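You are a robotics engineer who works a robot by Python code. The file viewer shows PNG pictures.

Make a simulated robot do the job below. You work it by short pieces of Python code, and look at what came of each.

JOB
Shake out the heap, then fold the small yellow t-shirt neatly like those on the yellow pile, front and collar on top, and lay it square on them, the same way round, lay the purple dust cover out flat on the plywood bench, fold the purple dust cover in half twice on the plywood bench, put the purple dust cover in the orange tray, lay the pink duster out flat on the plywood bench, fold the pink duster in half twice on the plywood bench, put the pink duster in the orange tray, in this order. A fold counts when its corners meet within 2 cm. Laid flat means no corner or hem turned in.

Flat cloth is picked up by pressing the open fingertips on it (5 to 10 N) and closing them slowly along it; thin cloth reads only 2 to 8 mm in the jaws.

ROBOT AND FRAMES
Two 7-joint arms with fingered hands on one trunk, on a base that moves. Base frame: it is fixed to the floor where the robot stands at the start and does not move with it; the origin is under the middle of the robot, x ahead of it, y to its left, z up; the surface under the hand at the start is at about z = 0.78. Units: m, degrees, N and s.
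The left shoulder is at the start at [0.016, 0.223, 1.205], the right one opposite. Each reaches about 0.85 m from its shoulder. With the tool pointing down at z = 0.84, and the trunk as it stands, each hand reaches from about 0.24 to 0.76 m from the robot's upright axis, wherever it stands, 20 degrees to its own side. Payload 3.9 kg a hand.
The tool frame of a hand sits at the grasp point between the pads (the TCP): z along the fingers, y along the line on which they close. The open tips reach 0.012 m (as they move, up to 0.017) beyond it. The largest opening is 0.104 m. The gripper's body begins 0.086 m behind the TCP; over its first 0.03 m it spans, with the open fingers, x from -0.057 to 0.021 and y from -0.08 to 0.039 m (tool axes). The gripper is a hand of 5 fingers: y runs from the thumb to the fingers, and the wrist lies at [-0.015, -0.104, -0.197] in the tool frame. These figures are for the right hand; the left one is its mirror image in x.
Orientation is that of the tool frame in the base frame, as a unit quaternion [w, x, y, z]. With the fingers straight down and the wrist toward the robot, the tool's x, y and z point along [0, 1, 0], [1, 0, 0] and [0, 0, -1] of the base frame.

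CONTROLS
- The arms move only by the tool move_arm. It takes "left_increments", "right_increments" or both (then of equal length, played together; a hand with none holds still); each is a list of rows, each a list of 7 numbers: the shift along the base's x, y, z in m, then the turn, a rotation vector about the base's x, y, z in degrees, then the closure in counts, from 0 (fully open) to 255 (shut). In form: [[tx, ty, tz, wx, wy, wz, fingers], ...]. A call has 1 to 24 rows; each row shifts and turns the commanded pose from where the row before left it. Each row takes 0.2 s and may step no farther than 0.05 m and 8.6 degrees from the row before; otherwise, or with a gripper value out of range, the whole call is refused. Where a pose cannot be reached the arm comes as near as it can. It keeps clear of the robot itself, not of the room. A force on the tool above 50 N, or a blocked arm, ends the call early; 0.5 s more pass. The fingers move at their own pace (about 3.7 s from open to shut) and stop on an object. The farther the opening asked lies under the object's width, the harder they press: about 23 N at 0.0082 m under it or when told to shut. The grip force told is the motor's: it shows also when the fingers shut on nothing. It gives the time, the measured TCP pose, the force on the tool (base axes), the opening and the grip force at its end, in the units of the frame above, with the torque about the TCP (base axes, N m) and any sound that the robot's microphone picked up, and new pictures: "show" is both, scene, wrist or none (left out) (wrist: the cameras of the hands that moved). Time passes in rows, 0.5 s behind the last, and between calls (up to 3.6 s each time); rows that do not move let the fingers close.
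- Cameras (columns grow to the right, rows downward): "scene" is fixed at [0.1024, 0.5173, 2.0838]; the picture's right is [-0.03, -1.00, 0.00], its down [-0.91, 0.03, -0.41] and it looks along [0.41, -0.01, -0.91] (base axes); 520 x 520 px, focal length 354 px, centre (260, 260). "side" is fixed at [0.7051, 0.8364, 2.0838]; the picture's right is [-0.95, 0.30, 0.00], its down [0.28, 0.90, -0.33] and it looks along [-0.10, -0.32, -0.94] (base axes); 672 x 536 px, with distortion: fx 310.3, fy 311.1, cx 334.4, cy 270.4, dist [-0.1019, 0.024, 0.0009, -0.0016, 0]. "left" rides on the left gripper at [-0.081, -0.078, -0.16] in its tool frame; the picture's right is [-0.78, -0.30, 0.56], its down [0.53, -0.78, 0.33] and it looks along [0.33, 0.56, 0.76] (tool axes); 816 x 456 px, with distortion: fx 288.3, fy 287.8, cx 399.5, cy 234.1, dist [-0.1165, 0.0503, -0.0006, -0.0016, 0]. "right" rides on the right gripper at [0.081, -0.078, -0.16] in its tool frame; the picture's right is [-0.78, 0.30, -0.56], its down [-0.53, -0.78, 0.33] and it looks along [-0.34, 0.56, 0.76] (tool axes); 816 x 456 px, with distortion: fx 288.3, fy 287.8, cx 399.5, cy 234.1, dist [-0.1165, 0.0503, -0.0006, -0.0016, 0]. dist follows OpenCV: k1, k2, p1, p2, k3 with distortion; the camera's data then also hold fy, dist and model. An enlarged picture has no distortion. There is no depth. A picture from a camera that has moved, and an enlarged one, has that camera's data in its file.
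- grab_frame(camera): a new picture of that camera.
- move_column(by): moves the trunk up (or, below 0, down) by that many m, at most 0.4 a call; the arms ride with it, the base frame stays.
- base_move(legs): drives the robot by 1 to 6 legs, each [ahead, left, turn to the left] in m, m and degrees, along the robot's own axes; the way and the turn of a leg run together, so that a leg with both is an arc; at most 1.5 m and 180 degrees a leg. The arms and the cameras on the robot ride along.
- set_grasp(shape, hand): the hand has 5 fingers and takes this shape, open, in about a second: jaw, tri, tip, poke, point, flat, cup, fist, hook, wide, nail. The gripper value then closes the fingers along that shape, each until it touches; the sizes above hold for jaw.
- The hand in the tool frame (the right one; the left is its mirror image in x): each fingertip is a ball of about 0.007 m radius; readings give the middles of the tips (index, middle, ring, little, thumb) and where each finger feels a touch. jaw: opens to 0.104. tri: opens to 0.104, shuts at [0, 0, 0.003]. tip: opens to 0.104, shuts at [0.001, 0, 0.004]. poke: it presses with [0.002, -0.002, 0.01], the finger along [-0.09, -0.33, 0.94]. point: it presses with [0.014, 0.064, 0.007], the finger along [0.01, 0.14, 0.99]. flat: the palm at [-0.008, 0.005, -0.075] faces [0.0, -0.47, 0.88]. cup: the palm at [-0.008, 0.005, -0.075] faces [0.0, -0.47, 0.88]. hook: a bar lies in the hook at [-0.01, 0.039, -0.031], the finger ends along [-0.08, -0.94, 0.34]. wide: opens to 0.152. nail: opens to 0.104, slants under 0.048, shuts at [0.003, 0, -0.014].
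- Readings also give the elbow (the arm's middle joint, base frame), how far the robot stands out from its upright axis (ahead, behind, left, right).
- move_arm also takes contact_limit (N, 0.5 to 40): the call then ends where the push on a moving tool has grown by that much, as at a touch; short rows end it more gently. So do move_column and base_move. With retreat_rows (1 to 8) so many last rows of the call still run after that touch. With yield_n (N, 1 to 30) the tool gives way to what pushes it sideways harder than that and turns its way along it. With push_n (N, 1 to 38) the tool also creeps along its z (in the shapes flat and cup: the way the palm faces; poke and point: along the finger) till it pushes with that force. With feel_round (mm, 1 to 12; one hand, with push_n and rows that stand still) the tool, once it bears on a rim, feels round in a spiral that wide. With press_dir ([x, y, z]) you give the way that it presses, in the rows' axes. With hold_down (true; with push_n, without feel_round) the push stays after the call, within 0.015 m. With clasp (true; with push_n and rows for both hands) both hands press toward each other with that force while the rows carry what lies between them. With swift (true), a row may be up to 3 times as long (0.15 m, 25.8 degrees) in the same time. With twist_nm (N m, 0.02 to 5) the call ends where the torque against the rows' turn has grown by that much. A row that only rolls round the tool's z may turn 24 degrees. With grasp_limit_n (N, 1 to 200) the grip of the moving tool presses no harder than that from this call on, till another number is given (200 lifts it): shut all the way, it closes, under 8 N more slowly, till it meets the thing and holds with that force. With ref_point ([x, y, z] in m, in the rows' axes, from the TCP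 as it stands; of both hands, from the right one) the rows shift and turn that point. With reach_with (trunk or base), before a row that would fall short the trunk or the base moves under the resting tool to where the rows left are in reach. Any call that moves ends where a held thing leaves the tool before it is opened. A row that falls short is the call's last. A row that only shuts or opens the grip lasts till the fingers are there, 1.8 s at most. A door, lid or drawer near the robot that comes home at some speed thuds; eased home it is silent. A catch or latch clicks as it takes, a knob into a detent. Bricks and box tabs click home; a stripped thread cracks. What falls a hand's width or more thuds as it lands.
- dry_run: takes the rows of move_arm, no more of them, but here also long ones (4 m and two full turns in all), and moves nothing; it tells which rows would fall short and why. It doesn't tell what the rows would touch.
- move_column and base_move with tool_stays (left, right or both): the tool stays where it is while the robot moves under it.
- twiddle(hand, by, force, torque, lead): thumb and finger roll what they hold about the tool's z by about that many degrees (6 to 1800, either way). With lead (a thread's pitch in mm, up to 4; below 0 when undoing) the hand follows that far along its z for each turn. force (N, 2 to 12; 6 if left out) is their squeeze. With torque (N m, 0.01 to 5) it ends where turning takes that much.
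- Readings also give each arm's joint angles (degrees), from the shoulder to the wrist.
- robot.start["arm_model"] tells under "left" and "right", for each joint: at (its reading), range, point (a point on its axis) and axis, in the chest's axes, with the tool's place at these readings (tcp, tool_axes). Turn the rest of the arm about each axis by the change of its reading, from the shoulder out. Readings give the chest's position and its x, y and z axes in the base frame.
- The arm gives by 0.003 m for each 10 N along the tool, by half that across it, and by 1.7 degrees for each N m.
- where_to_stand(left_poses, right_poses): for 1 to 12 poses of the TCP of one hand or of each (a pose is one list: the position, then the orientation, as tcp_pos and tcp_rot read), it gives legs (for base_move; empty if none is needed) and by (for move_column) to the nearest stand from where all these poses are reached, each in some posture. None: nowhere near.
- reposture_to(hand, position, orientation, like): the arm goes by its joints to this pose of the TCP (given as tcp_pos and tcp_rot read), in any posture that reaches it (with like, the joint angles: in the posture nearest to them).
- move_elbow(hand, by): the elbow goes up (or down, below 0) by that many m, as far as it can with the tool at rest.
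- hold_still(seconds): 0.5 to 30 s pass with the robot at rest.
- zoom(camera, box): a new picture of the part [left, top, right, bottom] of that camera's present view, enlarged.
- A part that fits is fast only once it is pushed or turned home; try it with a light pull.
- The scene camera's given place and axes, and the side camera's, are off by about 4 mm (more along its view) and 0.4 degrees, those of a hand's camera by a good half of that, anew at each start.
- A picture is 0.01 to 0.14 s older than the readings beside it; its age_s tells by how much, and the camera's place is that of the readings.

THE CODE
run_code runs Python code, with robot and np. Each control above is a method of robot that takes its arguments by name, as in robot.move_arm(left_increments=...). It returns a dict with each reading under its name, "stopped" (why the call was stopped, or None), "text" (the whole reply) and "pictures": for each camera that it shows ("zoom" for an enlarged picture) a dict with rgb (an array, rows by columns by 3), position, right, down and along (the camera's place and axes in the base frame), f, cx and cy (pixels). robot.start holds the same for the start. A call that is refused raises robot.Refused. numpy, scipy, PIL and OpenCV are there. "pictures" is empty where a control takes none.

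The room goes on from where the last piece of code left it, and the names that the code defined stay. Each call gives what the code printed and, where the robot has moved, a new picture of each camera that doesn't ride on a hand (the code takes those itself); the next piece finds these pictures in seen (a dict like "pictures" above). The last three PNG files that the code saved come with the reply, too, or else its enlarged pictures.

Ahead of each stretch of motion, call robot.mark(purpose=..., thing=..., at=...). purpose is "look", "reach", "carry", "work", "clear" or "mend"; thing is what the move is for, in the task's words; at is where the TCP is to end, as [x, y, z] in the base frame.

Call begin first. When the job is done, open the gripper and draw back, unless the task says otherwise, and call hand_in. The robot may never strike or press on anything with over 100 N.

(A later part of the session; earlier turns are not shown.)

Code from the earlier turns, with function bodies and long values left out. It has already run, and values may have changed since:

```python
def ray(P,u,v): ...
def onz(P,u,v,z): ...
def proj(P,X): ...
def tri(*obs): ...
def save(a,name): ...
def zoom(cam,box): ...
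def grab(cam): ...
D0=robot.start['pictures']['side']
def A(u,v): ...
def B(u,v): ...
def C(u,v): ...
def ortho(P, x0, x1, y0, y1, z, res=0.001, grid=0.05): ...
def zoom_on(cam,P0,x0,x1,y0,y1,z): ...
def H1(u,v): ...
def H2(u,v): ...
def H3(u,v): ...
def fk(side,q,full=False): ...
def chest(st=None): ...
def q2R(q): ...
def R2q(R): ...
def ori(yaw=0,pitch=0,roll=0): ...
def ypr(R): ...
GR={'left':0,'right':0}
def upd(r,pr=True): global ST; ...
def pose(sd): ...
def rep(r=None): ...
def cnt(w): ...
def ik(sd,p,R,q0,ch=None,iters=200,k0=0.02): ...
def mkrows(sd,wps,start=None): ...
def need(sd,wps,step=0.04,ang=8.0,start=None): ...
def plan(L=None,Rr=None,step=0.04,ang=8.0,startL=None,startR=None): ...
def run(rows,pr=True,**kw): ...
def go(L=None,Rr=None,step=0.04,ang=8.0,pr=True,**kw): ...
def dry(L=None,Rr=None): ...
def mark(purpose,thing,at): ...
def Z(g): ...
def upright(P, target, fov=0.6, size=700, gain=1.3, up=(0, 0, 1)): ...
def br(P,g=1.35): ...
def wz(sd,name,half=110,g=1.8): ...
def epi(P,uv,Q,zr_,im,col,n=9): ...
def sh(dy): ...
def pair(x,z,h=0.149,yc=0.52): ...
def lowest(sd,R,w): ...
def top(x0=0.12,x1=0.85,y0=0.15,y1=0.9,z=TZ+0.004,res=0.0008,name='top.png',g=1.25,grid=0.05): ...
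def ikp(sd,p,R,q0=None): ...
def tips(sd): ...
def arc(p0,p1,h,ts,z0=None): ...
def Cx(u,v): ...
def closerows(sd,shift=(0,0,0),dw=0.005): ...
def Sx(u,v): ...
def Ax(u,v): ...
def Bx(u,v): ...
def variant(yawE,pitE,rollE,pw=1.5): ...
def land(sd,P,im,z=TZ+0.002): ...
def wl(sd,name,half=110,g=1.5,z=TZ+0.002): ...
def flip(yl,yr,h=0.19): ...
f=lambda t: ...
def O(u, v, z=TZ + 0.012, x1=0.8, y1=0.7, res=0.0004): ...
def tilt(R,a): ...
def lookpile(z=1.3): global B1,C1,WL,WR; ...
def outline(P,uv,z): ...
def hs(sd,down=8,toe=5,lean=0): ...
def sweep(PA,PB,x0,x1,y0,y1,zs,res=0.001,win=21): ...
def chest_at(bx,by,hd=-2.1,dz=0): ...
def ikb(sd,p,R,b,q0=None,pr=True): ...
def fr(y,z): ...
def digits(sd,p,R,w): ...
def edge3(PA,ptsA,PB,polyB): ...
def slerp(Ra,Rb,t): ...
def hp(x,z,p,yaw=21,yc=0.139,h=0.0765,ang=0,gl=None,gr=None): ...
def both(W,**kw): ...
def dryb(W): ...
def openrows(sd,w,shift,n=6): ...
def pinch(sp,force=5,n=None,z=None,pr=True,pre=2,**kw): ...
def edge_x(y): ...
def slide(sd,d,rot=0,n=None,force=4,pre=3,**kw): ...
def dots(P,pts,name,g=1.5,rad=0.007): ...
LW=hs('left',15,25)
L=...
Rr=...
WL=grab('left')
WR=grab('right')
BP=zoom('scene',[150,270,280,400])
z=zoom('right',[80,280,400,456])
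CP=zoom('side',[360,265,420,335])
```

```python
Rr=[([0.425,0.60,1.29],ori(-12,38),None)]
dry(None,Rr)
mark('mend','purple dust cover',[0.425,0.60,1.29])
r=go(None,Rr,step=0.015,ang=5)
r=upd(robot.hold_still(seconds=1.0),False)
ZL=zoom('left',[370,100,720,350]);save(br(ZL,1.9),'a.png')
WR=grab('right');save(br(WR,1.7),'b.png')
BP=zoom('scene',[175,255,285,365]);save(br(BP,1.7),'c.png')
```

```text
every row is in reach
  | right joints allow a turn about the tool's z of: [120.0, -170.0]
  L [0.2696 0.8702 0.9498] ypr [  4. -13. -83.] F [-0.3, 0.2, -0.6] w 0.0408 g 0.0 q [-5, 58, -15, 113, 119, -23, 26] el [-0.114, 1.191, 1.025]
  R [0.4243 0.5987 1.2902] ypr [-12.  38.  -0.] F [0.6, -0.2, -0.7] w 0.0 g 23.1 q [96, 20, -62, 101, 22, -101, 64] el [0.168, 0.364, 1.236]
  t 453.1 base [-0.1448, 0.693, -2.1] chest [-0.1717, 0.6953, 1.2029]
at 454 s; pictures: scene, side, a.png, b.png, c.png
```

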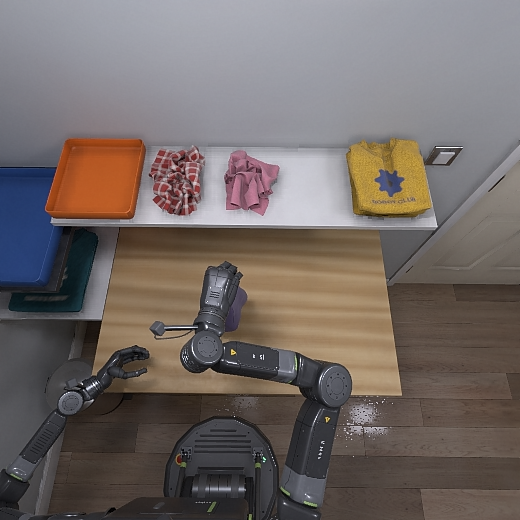

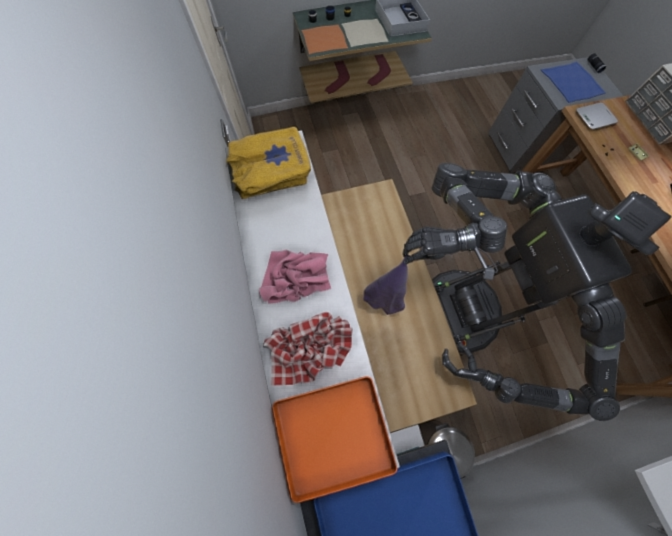

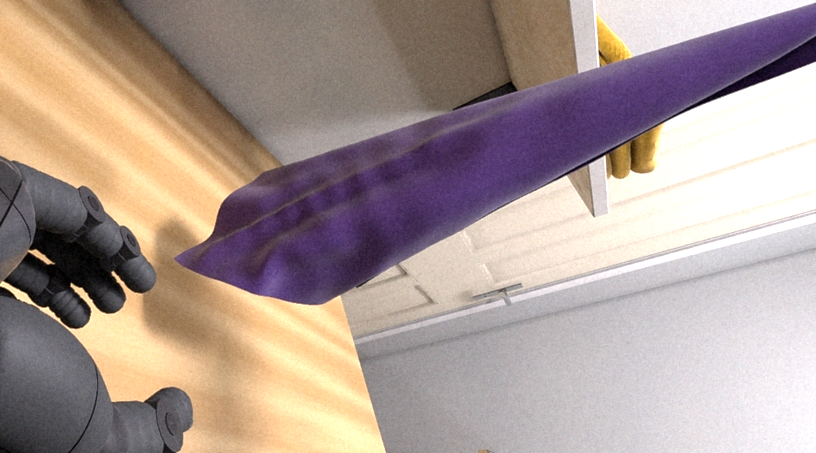

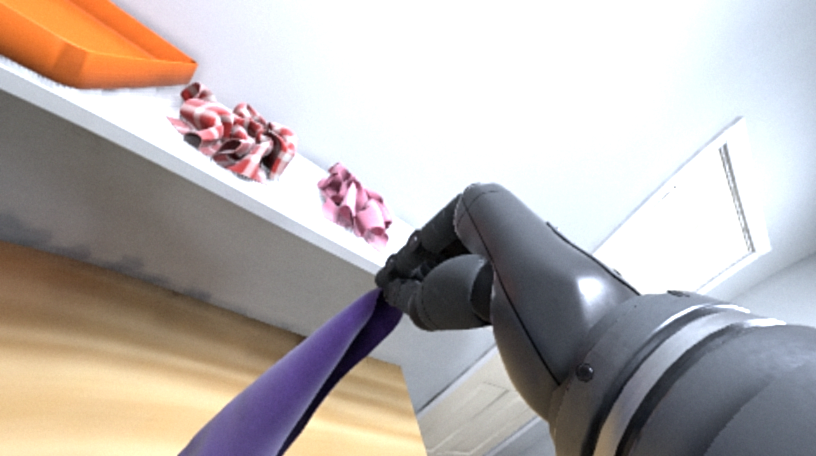

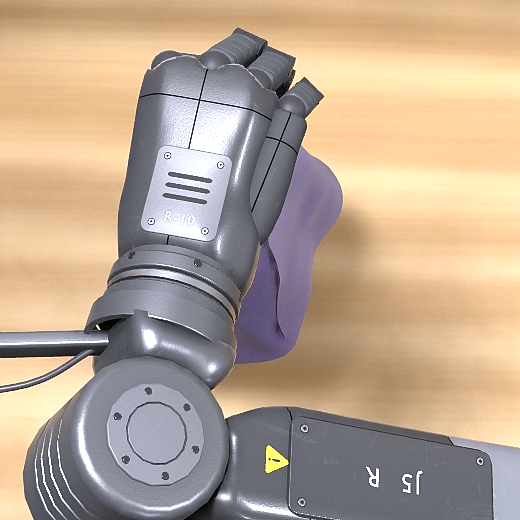

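```python
ZL=zoom('left',[470,200,620,290]);save(br(ZL,2.2),'a.png')
BP=zoom('scene',[222,295,258,338]);save(br(BP,2.2),'c.png')
CP=zoom('side',[365,255,425,320]);save(br(CP,2.0),'b.png')
```

```text
at 458 s; pictures: a.png, c.png, b.png
```

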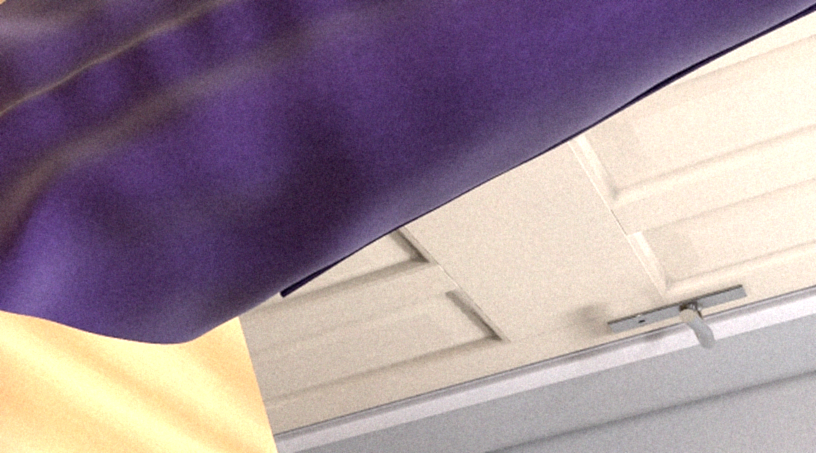

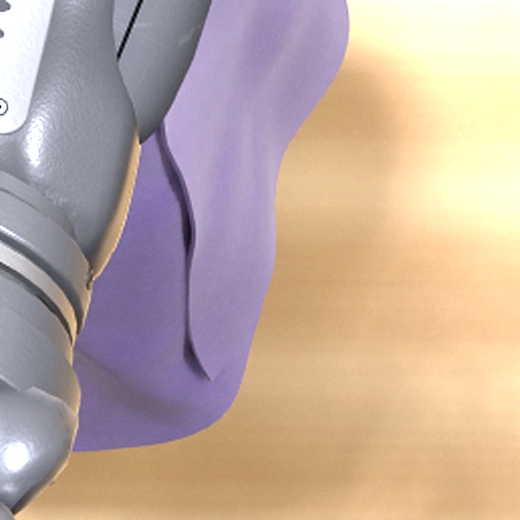

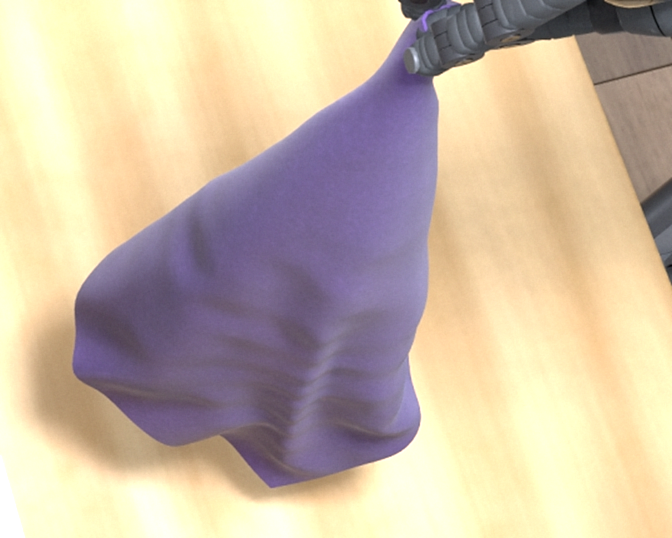

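```python
tB=tri((BP,210,380),(ZL,282,294));print(tB)
print('hem');edge3(BP,[(190,340),(187,290),(193,240),(185,185),(165,130)],ZL,[(282,294),(330,265),(400,228),(570,142),(680,78),(815,8)])
print('lobe bottom',[onz(BP,*uv,0.93).round(3).tolist() for uv in [(80,450),(170,442),(225,415),(245,370),(275,250),(280,170),(345,60)]])
print('lobe',tri((ZL,185,342),(CP,418,435)),'C',tri((CP,270,488),(zoom('left',[370,100,720,350]),175,258)))
```

```text
(array([0.3712, 0.5857, 0.9568]), [0.0016, 0.0016])
hem
(190, 340) [0.375 0.589 0.991] [0.0, 0.0] [384. 237.]
(187, 290) [0.381 0.588 1.02 ] [0.0001, 0.0001] [483. 186.]
(193, 240) [0.386 0.585 1.046] [0.0001, 0.0001] [576. 139.]
(185, 185) [0.393 0.585 1.074] [0.0, 0.0] [677.  80.]
(165, 130) [0.397 0.587 1.105] [0.0001, 0.0001] [805.  13.]
lobe bottom [[0.361, 0.623, 0.93], [0.363, 0.599, 0.93], [0.37, 0.584, 0.93], [0.382, 0.578, 0.93], [0.415, 0.57, 0.93], [0.437, 0.568, 0.93], [0.469, 0.55, 0.93]]
lobe (array([0.3556, 0.666 , 0.9405]), [0.0204, 0.0204]) C (array([0.4233, 0.6631, 0.8245]), [0.0018, 0.0018])
at 462 s; pictures: 722_zoom.png
```

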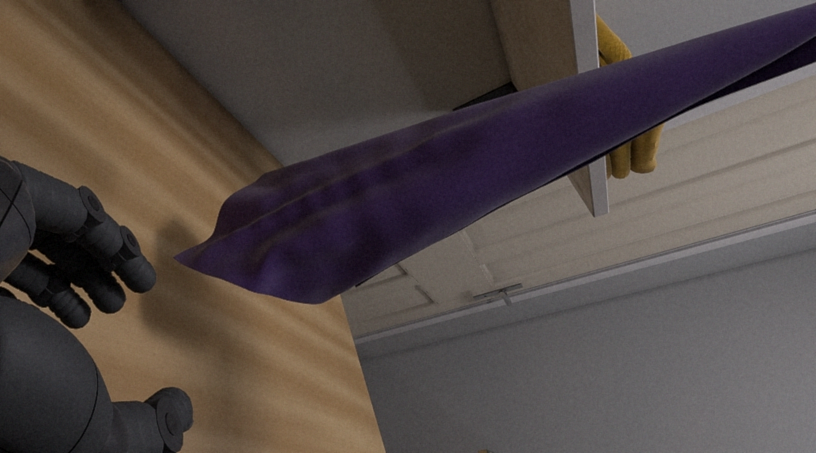

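```python
LE=fr((0.85,0.25,-0.45),(0.5,-0.2,0.84));print(LE.round(2))
gE=np.array([0.364,0.61,1.037]);pre=gE-0.075*LE[:,2]+np.array([-0.015,0,0])
digits('left',pre,LE,0.036)
Ln=pose('left')[1]
L=[([0.27,0.76,0.96],slerp(Ln,LE,0.6),cnt(0.036)),(pre,LE,None)]
Rr=[([0.4243,0.5987,1.35],None,None),([0.4243,0.5987,1.39],None,None)]
dry(L+[(gE,None,None)],Rr+[(None,None,None)])
ikb('left',gE,LE,(-0.1448,0.693,-2.1,0))
```

```text
[[ 0.12  0.86  0.5 ]
 [-0.95  0.25 -0.2 ]
 [-0.3  -0.45  0.84]]
   idx [0.334 0.636 0.968]   mid [0.336 0.62  0.963]   ring [0.336 0.605 0.954]   lit [0.331 0.593 0.938]   th [0.291 0.618 0.988]   ringPIP [0.332 0.614 0.912]   litPIP [0.326 0.602 0.9  ]   thIP [0.262 0.618 0.976]   thB [0.234 0.62  0.959]   wrist [0.125 0.624 0.85 ]   cam [0.155 0.714 0.898]
left hand would fall short: row 2, 3 (row 2: the arm would meet the robot's body; short by 0.105 m and 25.0 degrees; another posture of the arm reaches the last pose; with reach_with the robot looks for a place from which the rows are in reach)
l [0.364 0.61  1.037] [2, -22, -8, 80, 163, -30, -48] err 0.087 21.8 el [-0.11  0.79  0.9 ] wr [0.18 0.71 0.85]
at 466 s; pictures: scene, side
```

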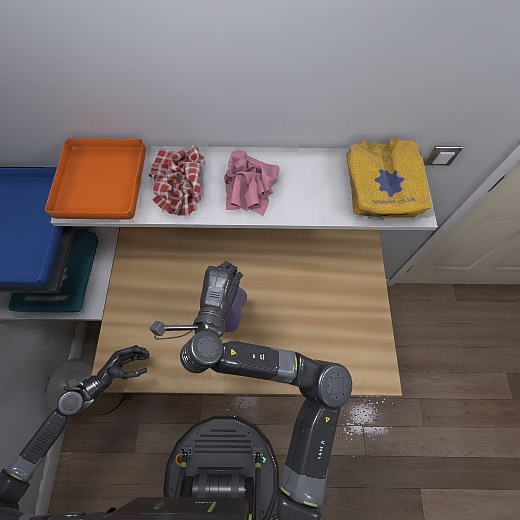

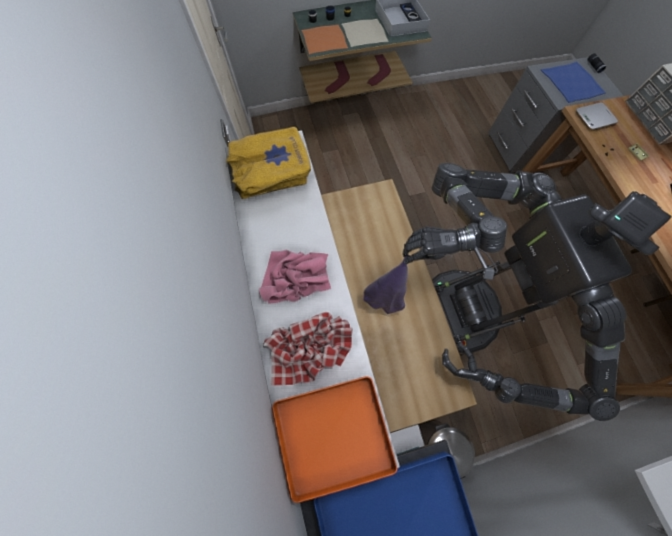

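```python
bb=(-0.1448,0.693,-2.1,0)
ikb('right',[0.45,0.76,1.39],ori(12,40),bb)
for q0 in ([10,10,-10,100,-60,30,-30],[10,10,-10,100,60,-30,-140],[10,10,-10,100,119,-23,26],[10,10,-10,100,-120,30,30]):
    for Rm in (fr((0.85,0.25,-0.45),(0.5,-0.2,0.84)),fr((0.9,0.15,-0.35),(0.4,-0.45,0.8))):
        q=ikb('left',[0.39,0.765,1.037],Rm,bb,q0=q0)
        ikb('left',np.array([0.375,0.765,1.037])-0.075*Rm[:,2],Rm,bb,q0=q)
ikb('left',*pose('left'),bb,q0=[-5,58,-15,113,-60,23,-150])
ikb('left',*pose('left'),bb,q0=[-5,20,-15,113,-60,23,150])
```

```text
r [0.45 0.76 1.39] [108, 2, -61, 73, 35, -76, 51] err 0.0 0.0 el [0.17 0.46 1.31] wr [0.25 0.7  1.47]
l [0.39  0.765 1.037] [12, 6, -32, 93, -107, -36, -91] err 0.0 0.0 el [-0.05  0.93  0.88] wr [0.2  0.76 0.91]
l [0.337 0.78  0.974] [10, 17, -47, 92, -106, -53, -84] err 0.0 0.0 el [-0.06  0.99  0.89] wr [0.15 0.78 0.85]
l [0.39  0.765 1.037] [5, -18, 4, 95, -64, 26, -160] err 0.0 0.0 el [-0.09  0.81  0.89] wr [0.21 0.82 0.91]
l [0.345 0.799 0.977] [-2, -18, 10, 93, -57, 38, -167] err 0.0 0.0 el [-0.13  0.82  0.89] wr [0.17 0.86 0.85]
l [0.39  0.765 1.037] [4, -22, 9, 94, -53, 23, -171] err 0.048 5.5 el [-0.1   0.79  0.9 ] wr [0.21 0.83 0.9 ]
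l [0.337 0.78  0.974] [-5, -22, 12, 93, -49, 35, -171] err 0.047 5.7 el [-0.14  0.8   0.9 ] wr [0.15 0.85 0.84]
l [0.39  0.765 1.037] [5, -16, 2, 95, -60, 24, -163] err 0.0 0.0 el [-0.09  0.82  0.89] wr [0.21 0.82 0.91]
l [0.345 0.799 0.977] [-2, -17, 10, 93, -56, 37, -167] err 0.0 0.0 el [-0.13  0.82  0.89] wr [0.17 0.86 0.85]
l [0.39  0.765 1.037] [3, -22, -2, 93, 163, -18, -25] err 0.004 0.9 el [-0.1   0.79  0.9 ] wr [0.2  0.77 0.91]
l [0.337 0.78  0.974] [-6, -22, 0, 92, 159, -29, -20] err 0.001 0.3 el [-0.15  0.79  0.9 ] wr [0.15 0.78 0.85]
l [0.39  0.765 1.037] [5, -16, 2, 95, 121, -24, 17] err 0.0 0.0 el [-0.09  0.82  0.89] wr [0.21 0.82 0.91]
l [0.345 0.799 0.977] [-3, -17, 9, 93, 126, -36, 12] err 0.0 0.0 el [-0.13  0.82  0.89] wr [0.17 0.86 0.85]
l [0.39  0.765 1.037] [8, -2, -23, 93, -122, -27, -83] err 0.0 0.0 el [-0.07  0.89  0.88] wr [0.2  0.76 0.91]
l [0.337 0.78  0.974] [7, 14, -42, 92, -110, -49, -82] err 0.0 0.0 el [-0.07  0.98  0.89] wr [0.15 0.78 0.85]
l [0.39  0.765 1.037] [12, 13, -29, 95, -125, -22, -73] err 0.0 0.0 el [-0.05  0.98  0.89] wr [0.21 0.82 0.91]
l [0.345 0.799 0.977] [12, 29, -47, 93, -114, -43, -73] err 0.0 0.0 el [-0.05  1.06  0.92] wr [0.17 0.86 0.85]
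l [0.27 0.87 0.95] [-7, 50, -6, 112, -72, 32, -147] err 0.0 0.0 el [-0.13  1.16  0.99] wr [0.16 1.06 0.98]
l [0.27 0.87 0.95] [21, 74, -52, 112, 10, 13, 145] err 0.0 0.0 el [-0.07  1.22  1.11] wr [0.16 1.06 0.98]
at 466 s; pictures: none, as the robot has not moved
```

```python
LE=fr((0.9,0.15,-0.35),(0.4,-0.45,0.8))
gE=np.array([0.39,0.805,1.037]);pre=gE-0.085*LE[:,2]+np.array([-0.02,0,0])
L=[([0.28,0.88,0.955],slerp(Ln,LE,0.5),cnt(0.036),6),(pre,LE,None,6)]
Rr=[([0.437,0.70,1.34],ori(-4,39),None,6),([0.45,0.80,1.39],ori(4,40),None,6)]
dry(L+[(gE,None,None)],Rr+[(None,None,None)])
digits('left',pre,LE,0.036)
```

```text
every row is in reach
   idx [0.361 0.851 0.966]   mid [0.36  0.836 0.958]   ring [0.358 0.823 0.947]   lit [0.352 0.816 0.928]   th [0.314 0.838 0.981]   ringPIP [0.358 0.841 0.907]   litPIP [0.351 0.832 0.893]   thIP [0.286 0.846 0.968]   thB [0.26  0.856 0.952]   wrist [0.162 0.902 0.843]   cam [0.204 0.974 0.908]
at 466 s; pictures: scene, side
```

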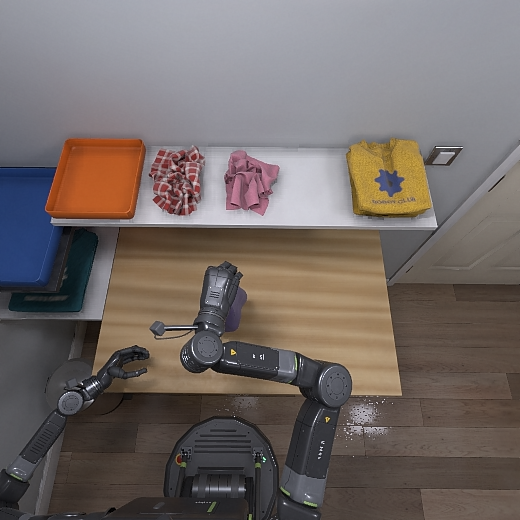

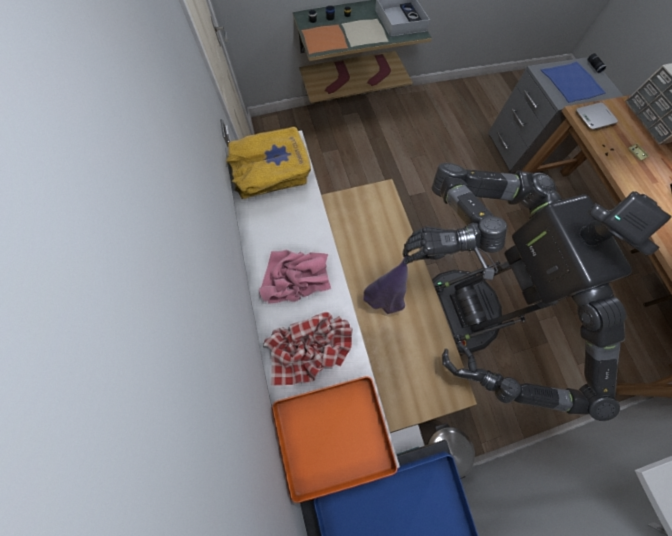

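```python
mark('mend','purple dust cover',gE)
r=go(L,Rr,step=0.03)
r=upd(robot.hold_still(seconds=2.0),False)
WL=grab('left');save(br(WL,1.7),'a.png')
ZL=zoom('left',[300,90,660,340]);save(br(ZL,2.3),'b.png')
BP=zoom('scene',[120,270,220,370]);save(br(BP,1.7),'c.png')
```

```text
| left joints allow a turn about the tool's z of: [0.0, -150.0]
  | right joints allow a turn about the tool's z of: [30.0, -80.0]
  L [0.3362 0.843  0.9687] ypr [  10.  -22. -149.] F [-0.1, 0.7, -0.1] w 0.037 g 0.0 q [-5, -2, 2, 94, 148, -31, 2] el [-0.141, 0.903, 0.875]
  R [0.4496 0.7985 1.39  ] ypr [ 4. 40.  0.] F [0.3, 0.0, -0.8] w 0.0 g 22.8 q [115, -6, -70, 63, 35, -79, 60] el [0.154, 0.512, 1.34]
  t 469.8 base [-0.1448, 0.693, -2.1] chest [-0.1717, 0.6948, 1.2032]
at 472 s; pictures: scene, side, a.png, b.png, c.png
```

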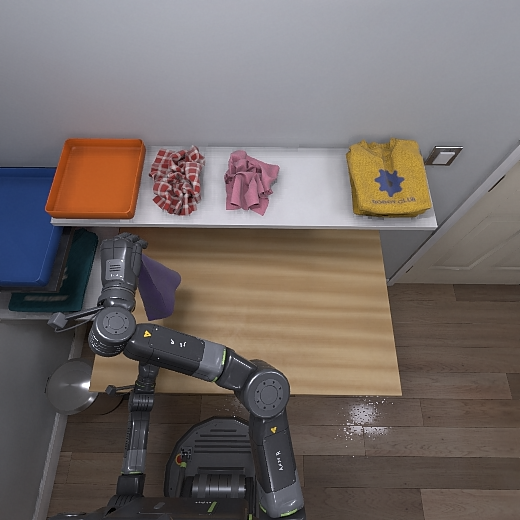

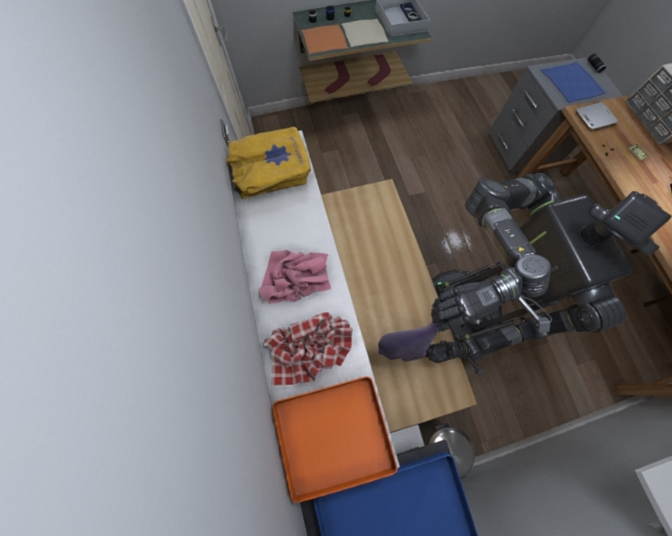

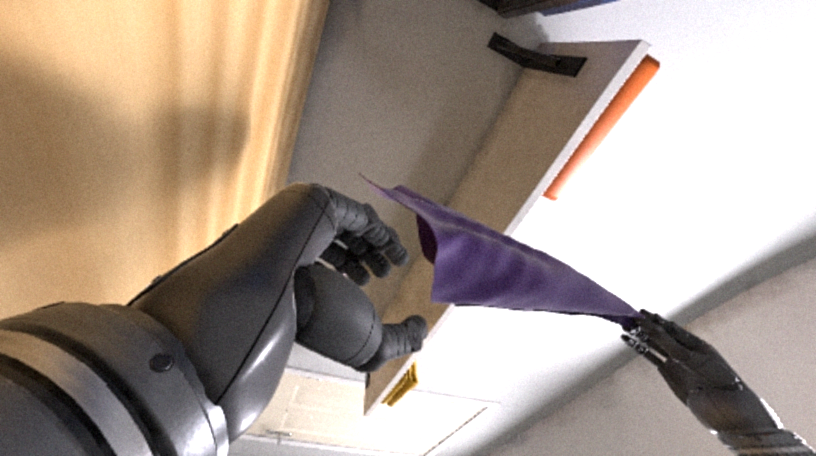

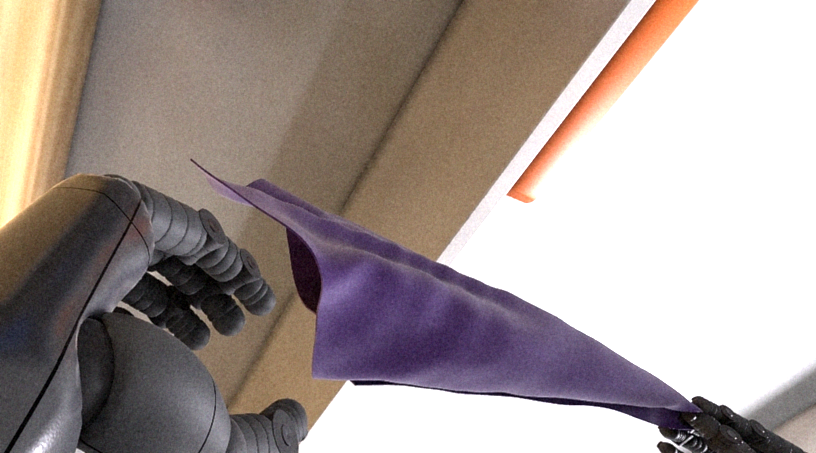

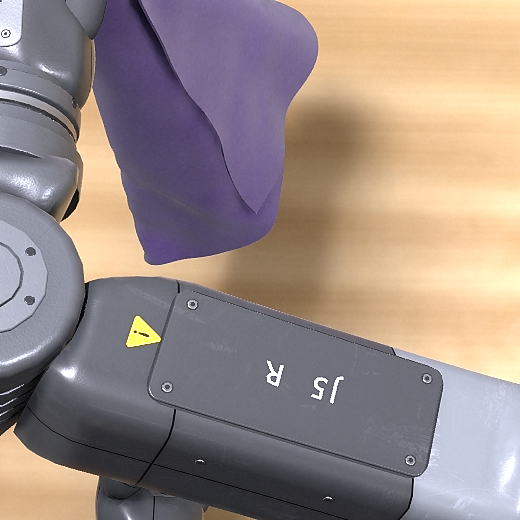

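```python
ZL=zoom('left',[380,190,520,330]);save(br(ZL,2.3),'b.png')
BP=zoom('scene',[135,285,185,335]);save(br(BP,1.9),'c.png')
CP=zoom('side',[370,315,450,375]);save(br(CP,1.9),'a.png')
```

```text
at 472 s; pictures: b.png, c.png, a.png
```

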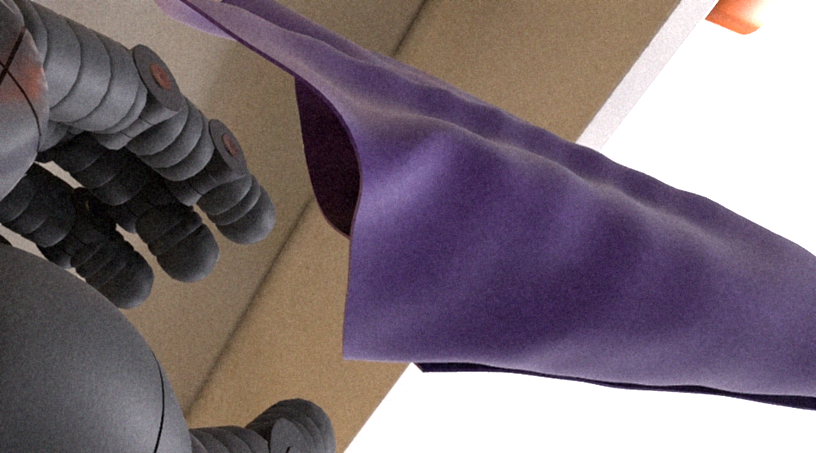

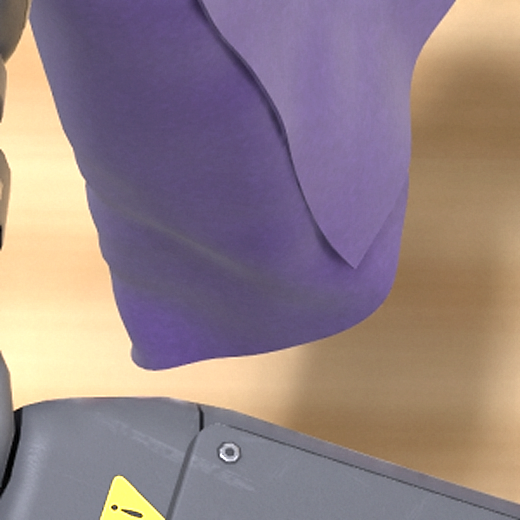

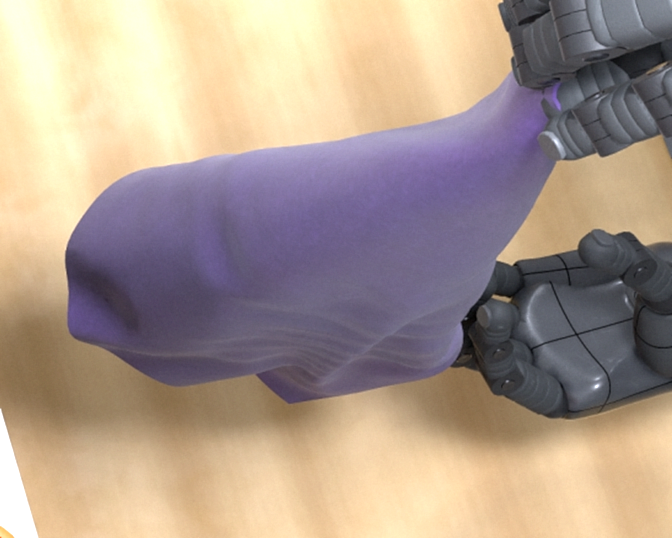

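```python
print('B',tri((BP,356,268),(ZL,424,371)))
e=edge3(BP,[(135,355),(152,369),(200,362),(250,354),(300,344),(345,330),(380,305)],ZL,[(240,40),(297,76),(335,110),(357,160),(359,200),(350,240),(347,300),(344,358)])
print(tips('left'))
```

```text
B (array([0.4004, 0.7762, 1.0599]), [0.0017, 0.0017])
(135, 355) [0.401 0.865 0.972] [0.0011, 0.0011] [294.  74.]
(152, 369) [0.392 0.854 0.991] [0.0, 0.0] [351. 146.]
(200, 362) [0.391 0.837 1.002] [0.0, 0.0] [357. 207.]
(250, 354) [0.391 0.821 1.007] [0.0, 0.0] [349. 252.]
(300, 344) [0.392 0.804 1.015] [0.0, 0.0] [347. 297.]
(345, 330) [0.394 0.789 1.022] [0.0001, 0.0001] [346. 328.]
(380, 305) [0.399 0.778 1.028] [0.0, 0.0] [345. 343.]
[[0.3612 0.8511 0.9659]
 [0.3602 0.8358 0.9571]
 [0.3587 0.8234 0.9454]
 [0.3557 0.8155 0.9282]
 [0.3135 0.8377 0.9801]]
at 472 s; pictures: none, as the robot has not moved
```

```python
LE2=fr((0.93,0.08,-0.33),(0.36,-0.36,0.86))
gE=np.array([0.391,0.809,1.032])
L=[([0.381,0.826,0.984],LE2,None),(gE,None,None)]
dry(L,None)
mark('reach','purple dust cover',gE)
r=go(L,None,step=0.014)
print(tips('left'))
ZL=wz('left','b.png',half=100,g=2.2)
BP=zoom('scene',[135,285,185,335]);save(br(BP,1.9),'c.png')
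```

```text
every row is in reach
  | left joints allow a turn about the tool's z of: [10.0, -140.0]
  L [0.3911 0.809  1.032 ] ypr [   5.  -20. -157.] F [0.0, 0.7, -0.3] w 0.037 g 0.0 q [6, -2, -6, 92, 161, -23, -5] el [-0.078, 0.898, 0.878]
  R [0.4502 0.7986 1.3897] ypr [ 4. 40.  0.] F [0.8, -0.5, -1.0] w 0.0 g 22.5 q [115, -6, -70, 63, 35, -79, 60] el [0.154, 0.512, 1.34]
  t 474.1 base [-0.1448, 0.693, -2.1] chest [-0.1713, 0.6945, 1.2031]
[[0.4163 0.8159 1.0293]
 [0.4152 0.7996 1.0224]
 [0.4137 0.7859 1.0123]
 [0.4111 0.7761 0.996 ]
 [0.3678 0.8057 1.043 ]]
at 474 s; pictures: scene, side, b.png, c.png
```

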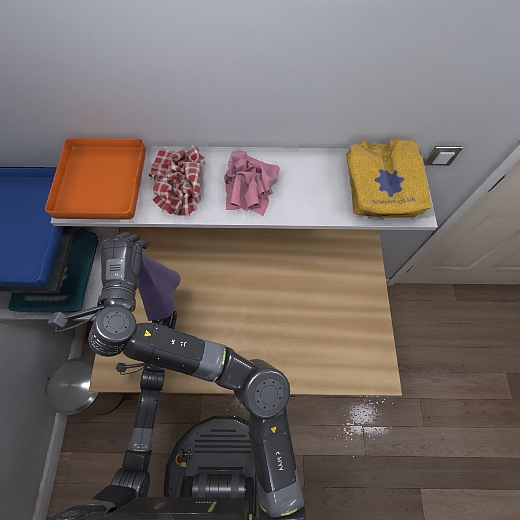

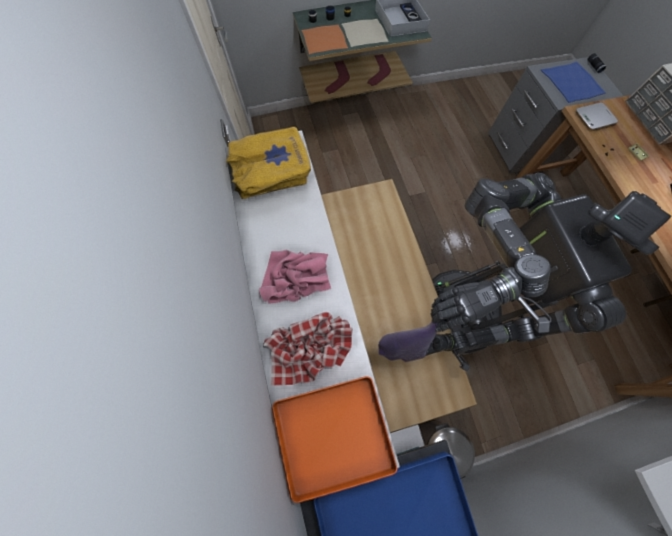

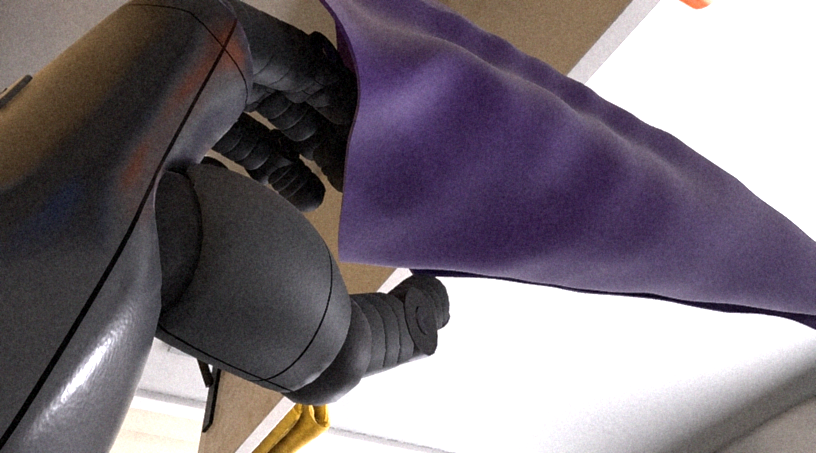

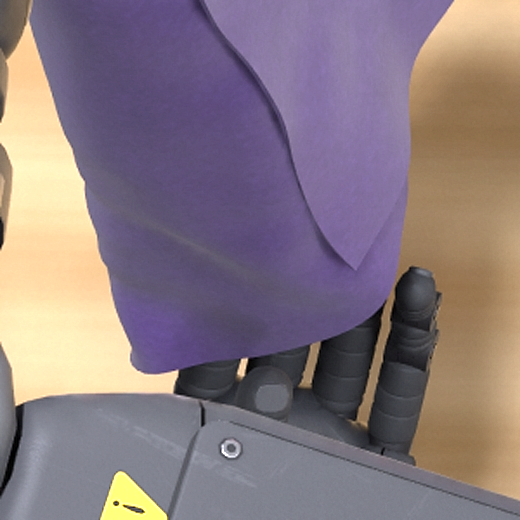

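```python
def closerows(sd,shift=(0,0,0),dw=0.006,tail=3):
    g0=GR[sd];w0=0.104*(1-g0/255);n=int(np.ceil(w0/dw));s=np.array(shift,float)/n
    return [[*map(float,s),0,0,0,int(g)] for g in np.linspace(g0,255,n+1)[1:]]+[Z(255)]*tail
r=run({'left_increments':closerows('left',(0,0,-0.001))})
print(tips('left'))
ZL=wz('left','b.png',half=100,g=2.2)
BP=zoom('scene',[135,285,185,335]);save(br(BP,1.9),'c.png')
print(np.linalg.norm(pose('left')[0]-pose('right')[0]))
```

```text
| left joints allow a turn about the tool's z of: [10.0, -140.0]
  L [0.3913 0.8089 1.0306] ypr [   5.  -20. -157.] F [-0.1, 0.6, -0.1] w 0.0 g 22.4 q [6, -2, -6, 92, 161, -23, -5] el [-0.078, 0.897, 0.878]
  R [0.4502 0.7987 1.3897] ypr [ 4. 40.  0.] F [0.4, -0.4, -0.8] w 0.0 g 23.0 q [115, -6, -70, 63, 35, -79, 60] el [0.154, 0.512, 1.34]
  t 478.9 base [-0.1448, 0.693, -2.1] chest [-0.1713, 0.6947, 1.2031]
[[0.4013 0.8139 1.032 ]
 [0.3936 0.7977 1.0281]
 [0.3912 0.782  1.0214]
 [0.3872 0.7744 1.0032]
 [0.3891 0.8092 1.0326]]
0.3640412888670734
at 479 s; pictures: scene, side, b.png, c.png
```

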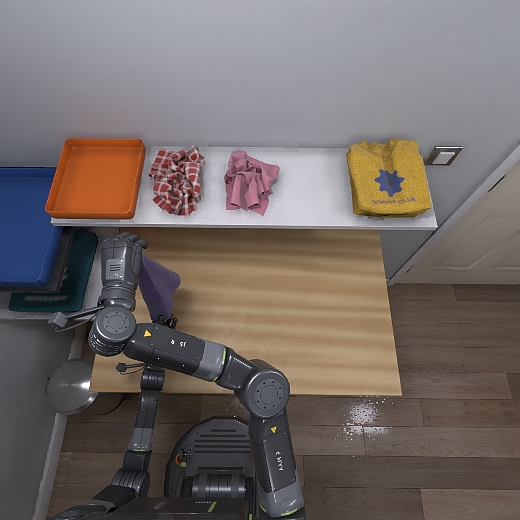

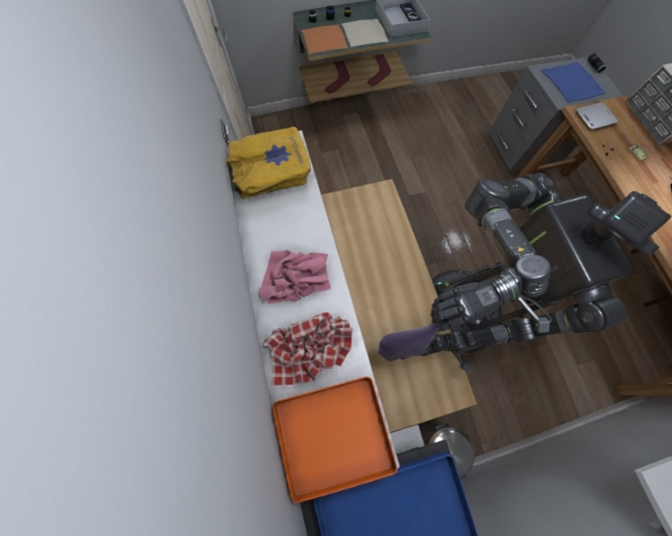

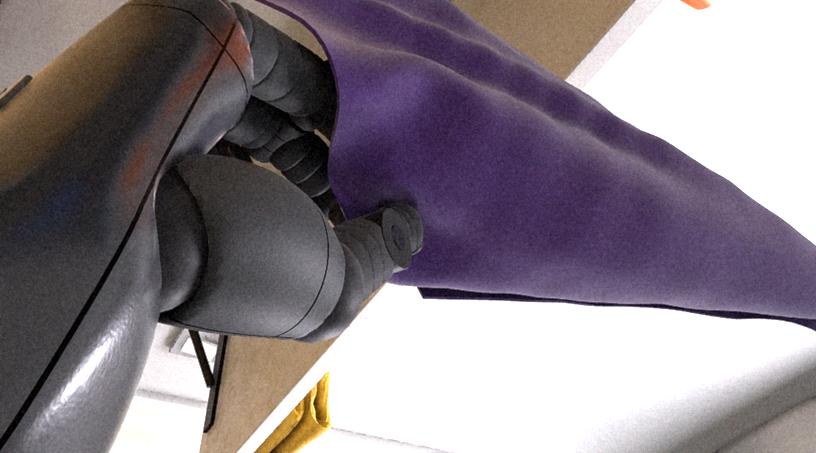

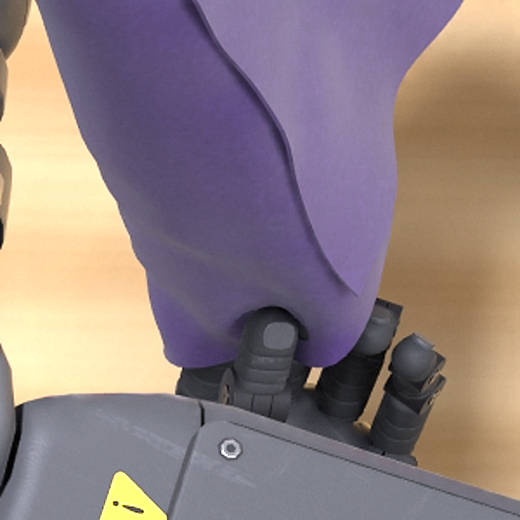

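```python
LH=hs('left',8,8);print(LH.round(2))
pl,Rl=pose('left');pr_,Rrn=pose('right')
c0=(pl+pr_)/2;d0=(pr_-pl)/np.linalg.norm(pr_-pl);c1=np.array([0.49,0.675,1.20]);d1=np.array([-0.04,-1,0.]);d1/=np.linalg.norm(d1)
L=[];Rr=[]
for t in (0.2,0.4,0.6,0.8,1.0):
    om=np.arccos(d0@d1);d=(np.sin((1-t)*om)*d0+np.sin(t*om)*d1)/np.sin(om);c=c0+(c1-c0)*t;h=0.177
    L.append((c-d*h,slerp(Rl,LH,t),None));Rr.append((c+d*h,slerp(Rrn,ori(35,40),t),None))
print(np.array([l[0] for l in L]).round(3));dry(L,Rr)
```

```text
[[-0.14  0.93  0.34]
 [ 0.02  0.34 -0.94]
 [-0.99 -0.12 -0.07]]
[[0.41  0.837 1.043]
 [0.43  0.859 1.066]
 [0.451 0.871 1.103]
 [0.474 0.87  1.149]
 [0.497 0.852 1.2  ]]
every row is in reach
at 483 s; pictures: scene, side
```

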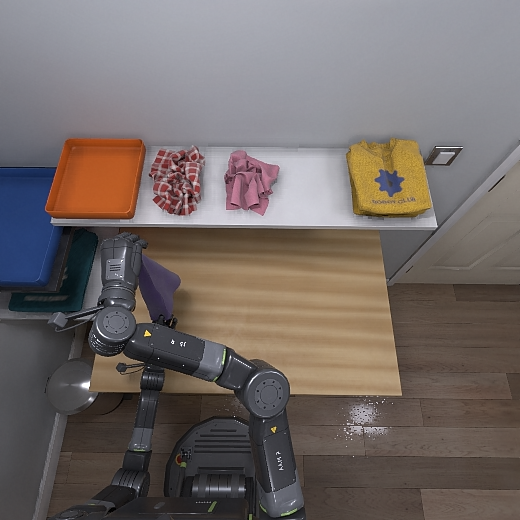

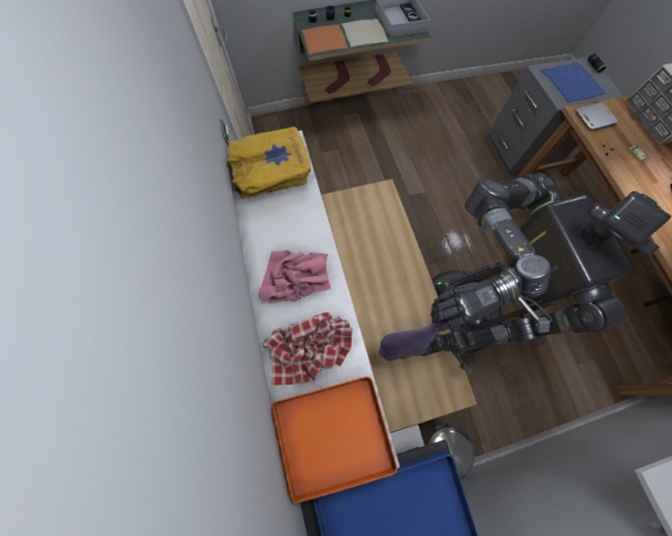

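```python
mark('carry','purple dust cover',[0.497,0.852,1.2])
r=go(L,Rr,step=0.03)
WL=grab('left');WR=grab('right')
save(np.vstack([br(WL,1.5),br(WR,1.5)]),'c.png')
CP=zoom('side',[320,220,460,390]);save(br(CP,1.5),'b.png')
BP=zoom('scene',[130,225,290,345]);save(br(BP,1.5),'a.png')
```

```text
| left joints allow a turn about the tool's z of: [20.0, -120.0]
  | right joints allow a turn about the tool's z of: [0.0, -100.0]
  L [0.4962 0.8522 1.2004] ypr [ 21.  -7. -86.] F [-0.7, -0.1, -0.6] w 0.0 g 23.2 q [112, 55, -117, 94, 154, 6, 42] el [0.078, 1.165, 1.265]
  R [0.4821 0.4993 1.2004] ypr [35. 40. -0.] F [0.4, -0.1, -0.5] w 0.0 g 22.8 q [84, 50, -64, 89, 84, -34, 0] el [0.075, 0.223, 1.182]
  t 486.8 base [-0.1449, 0.693, -2.1] chest [-0.1704, 0.6939, 1.2028]
at 487 s; pictures: scene, side, c.png, b.png, a.png
```

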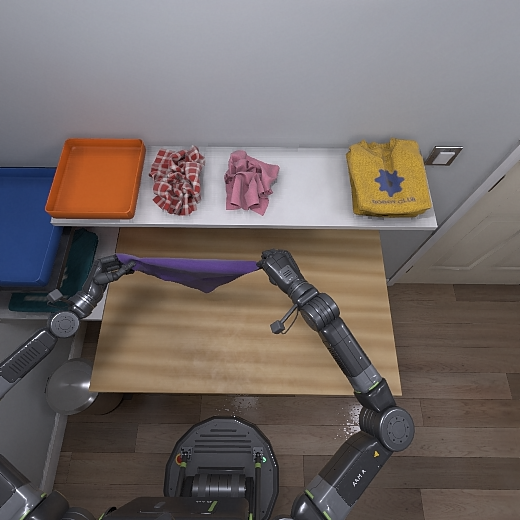

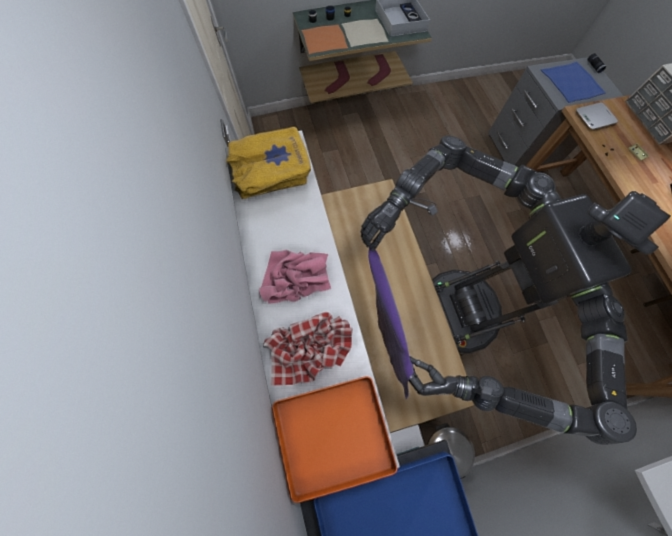

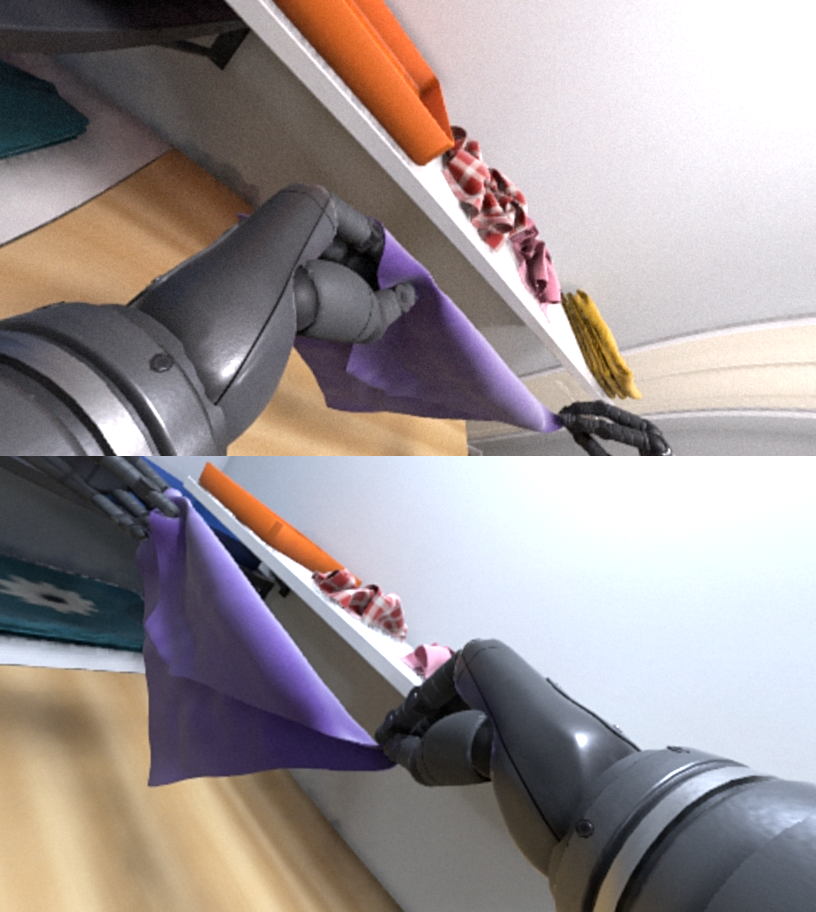

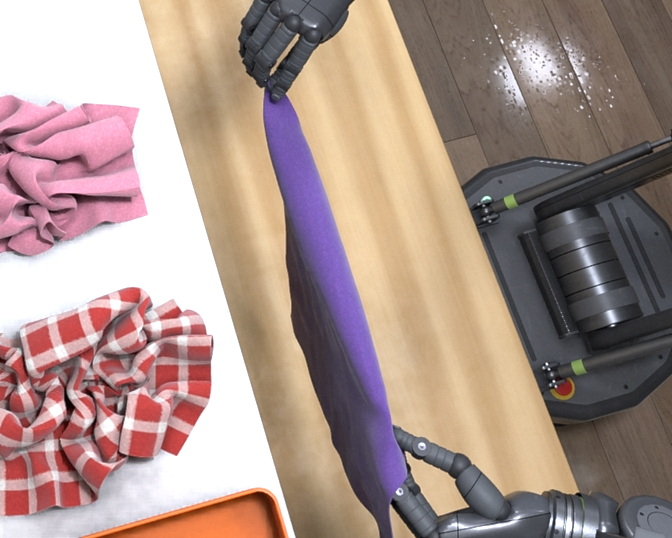

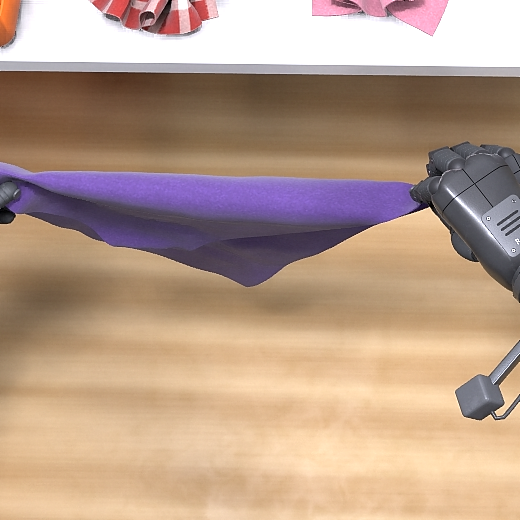

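```python
WL=grab('left');WR=grab('right');BP=zoom('scene',[105,235,285,315]);CP=zoom('side',[350,240,440,410])
ZR=zoom('right',[100,20,420,350]);save(br(ZR,1.7),'a.png');save(br(BP,1.6),'b.png');save(br(CP,1.6),'c.png')
print('B',tri((WR,149,329),(WL,328,407)))
```

```text
B (array([0.5012, 0.6897, 0.9294]), [0.004, 0.004])
at 487 s; pictures: a.png, b.png, c.png
```

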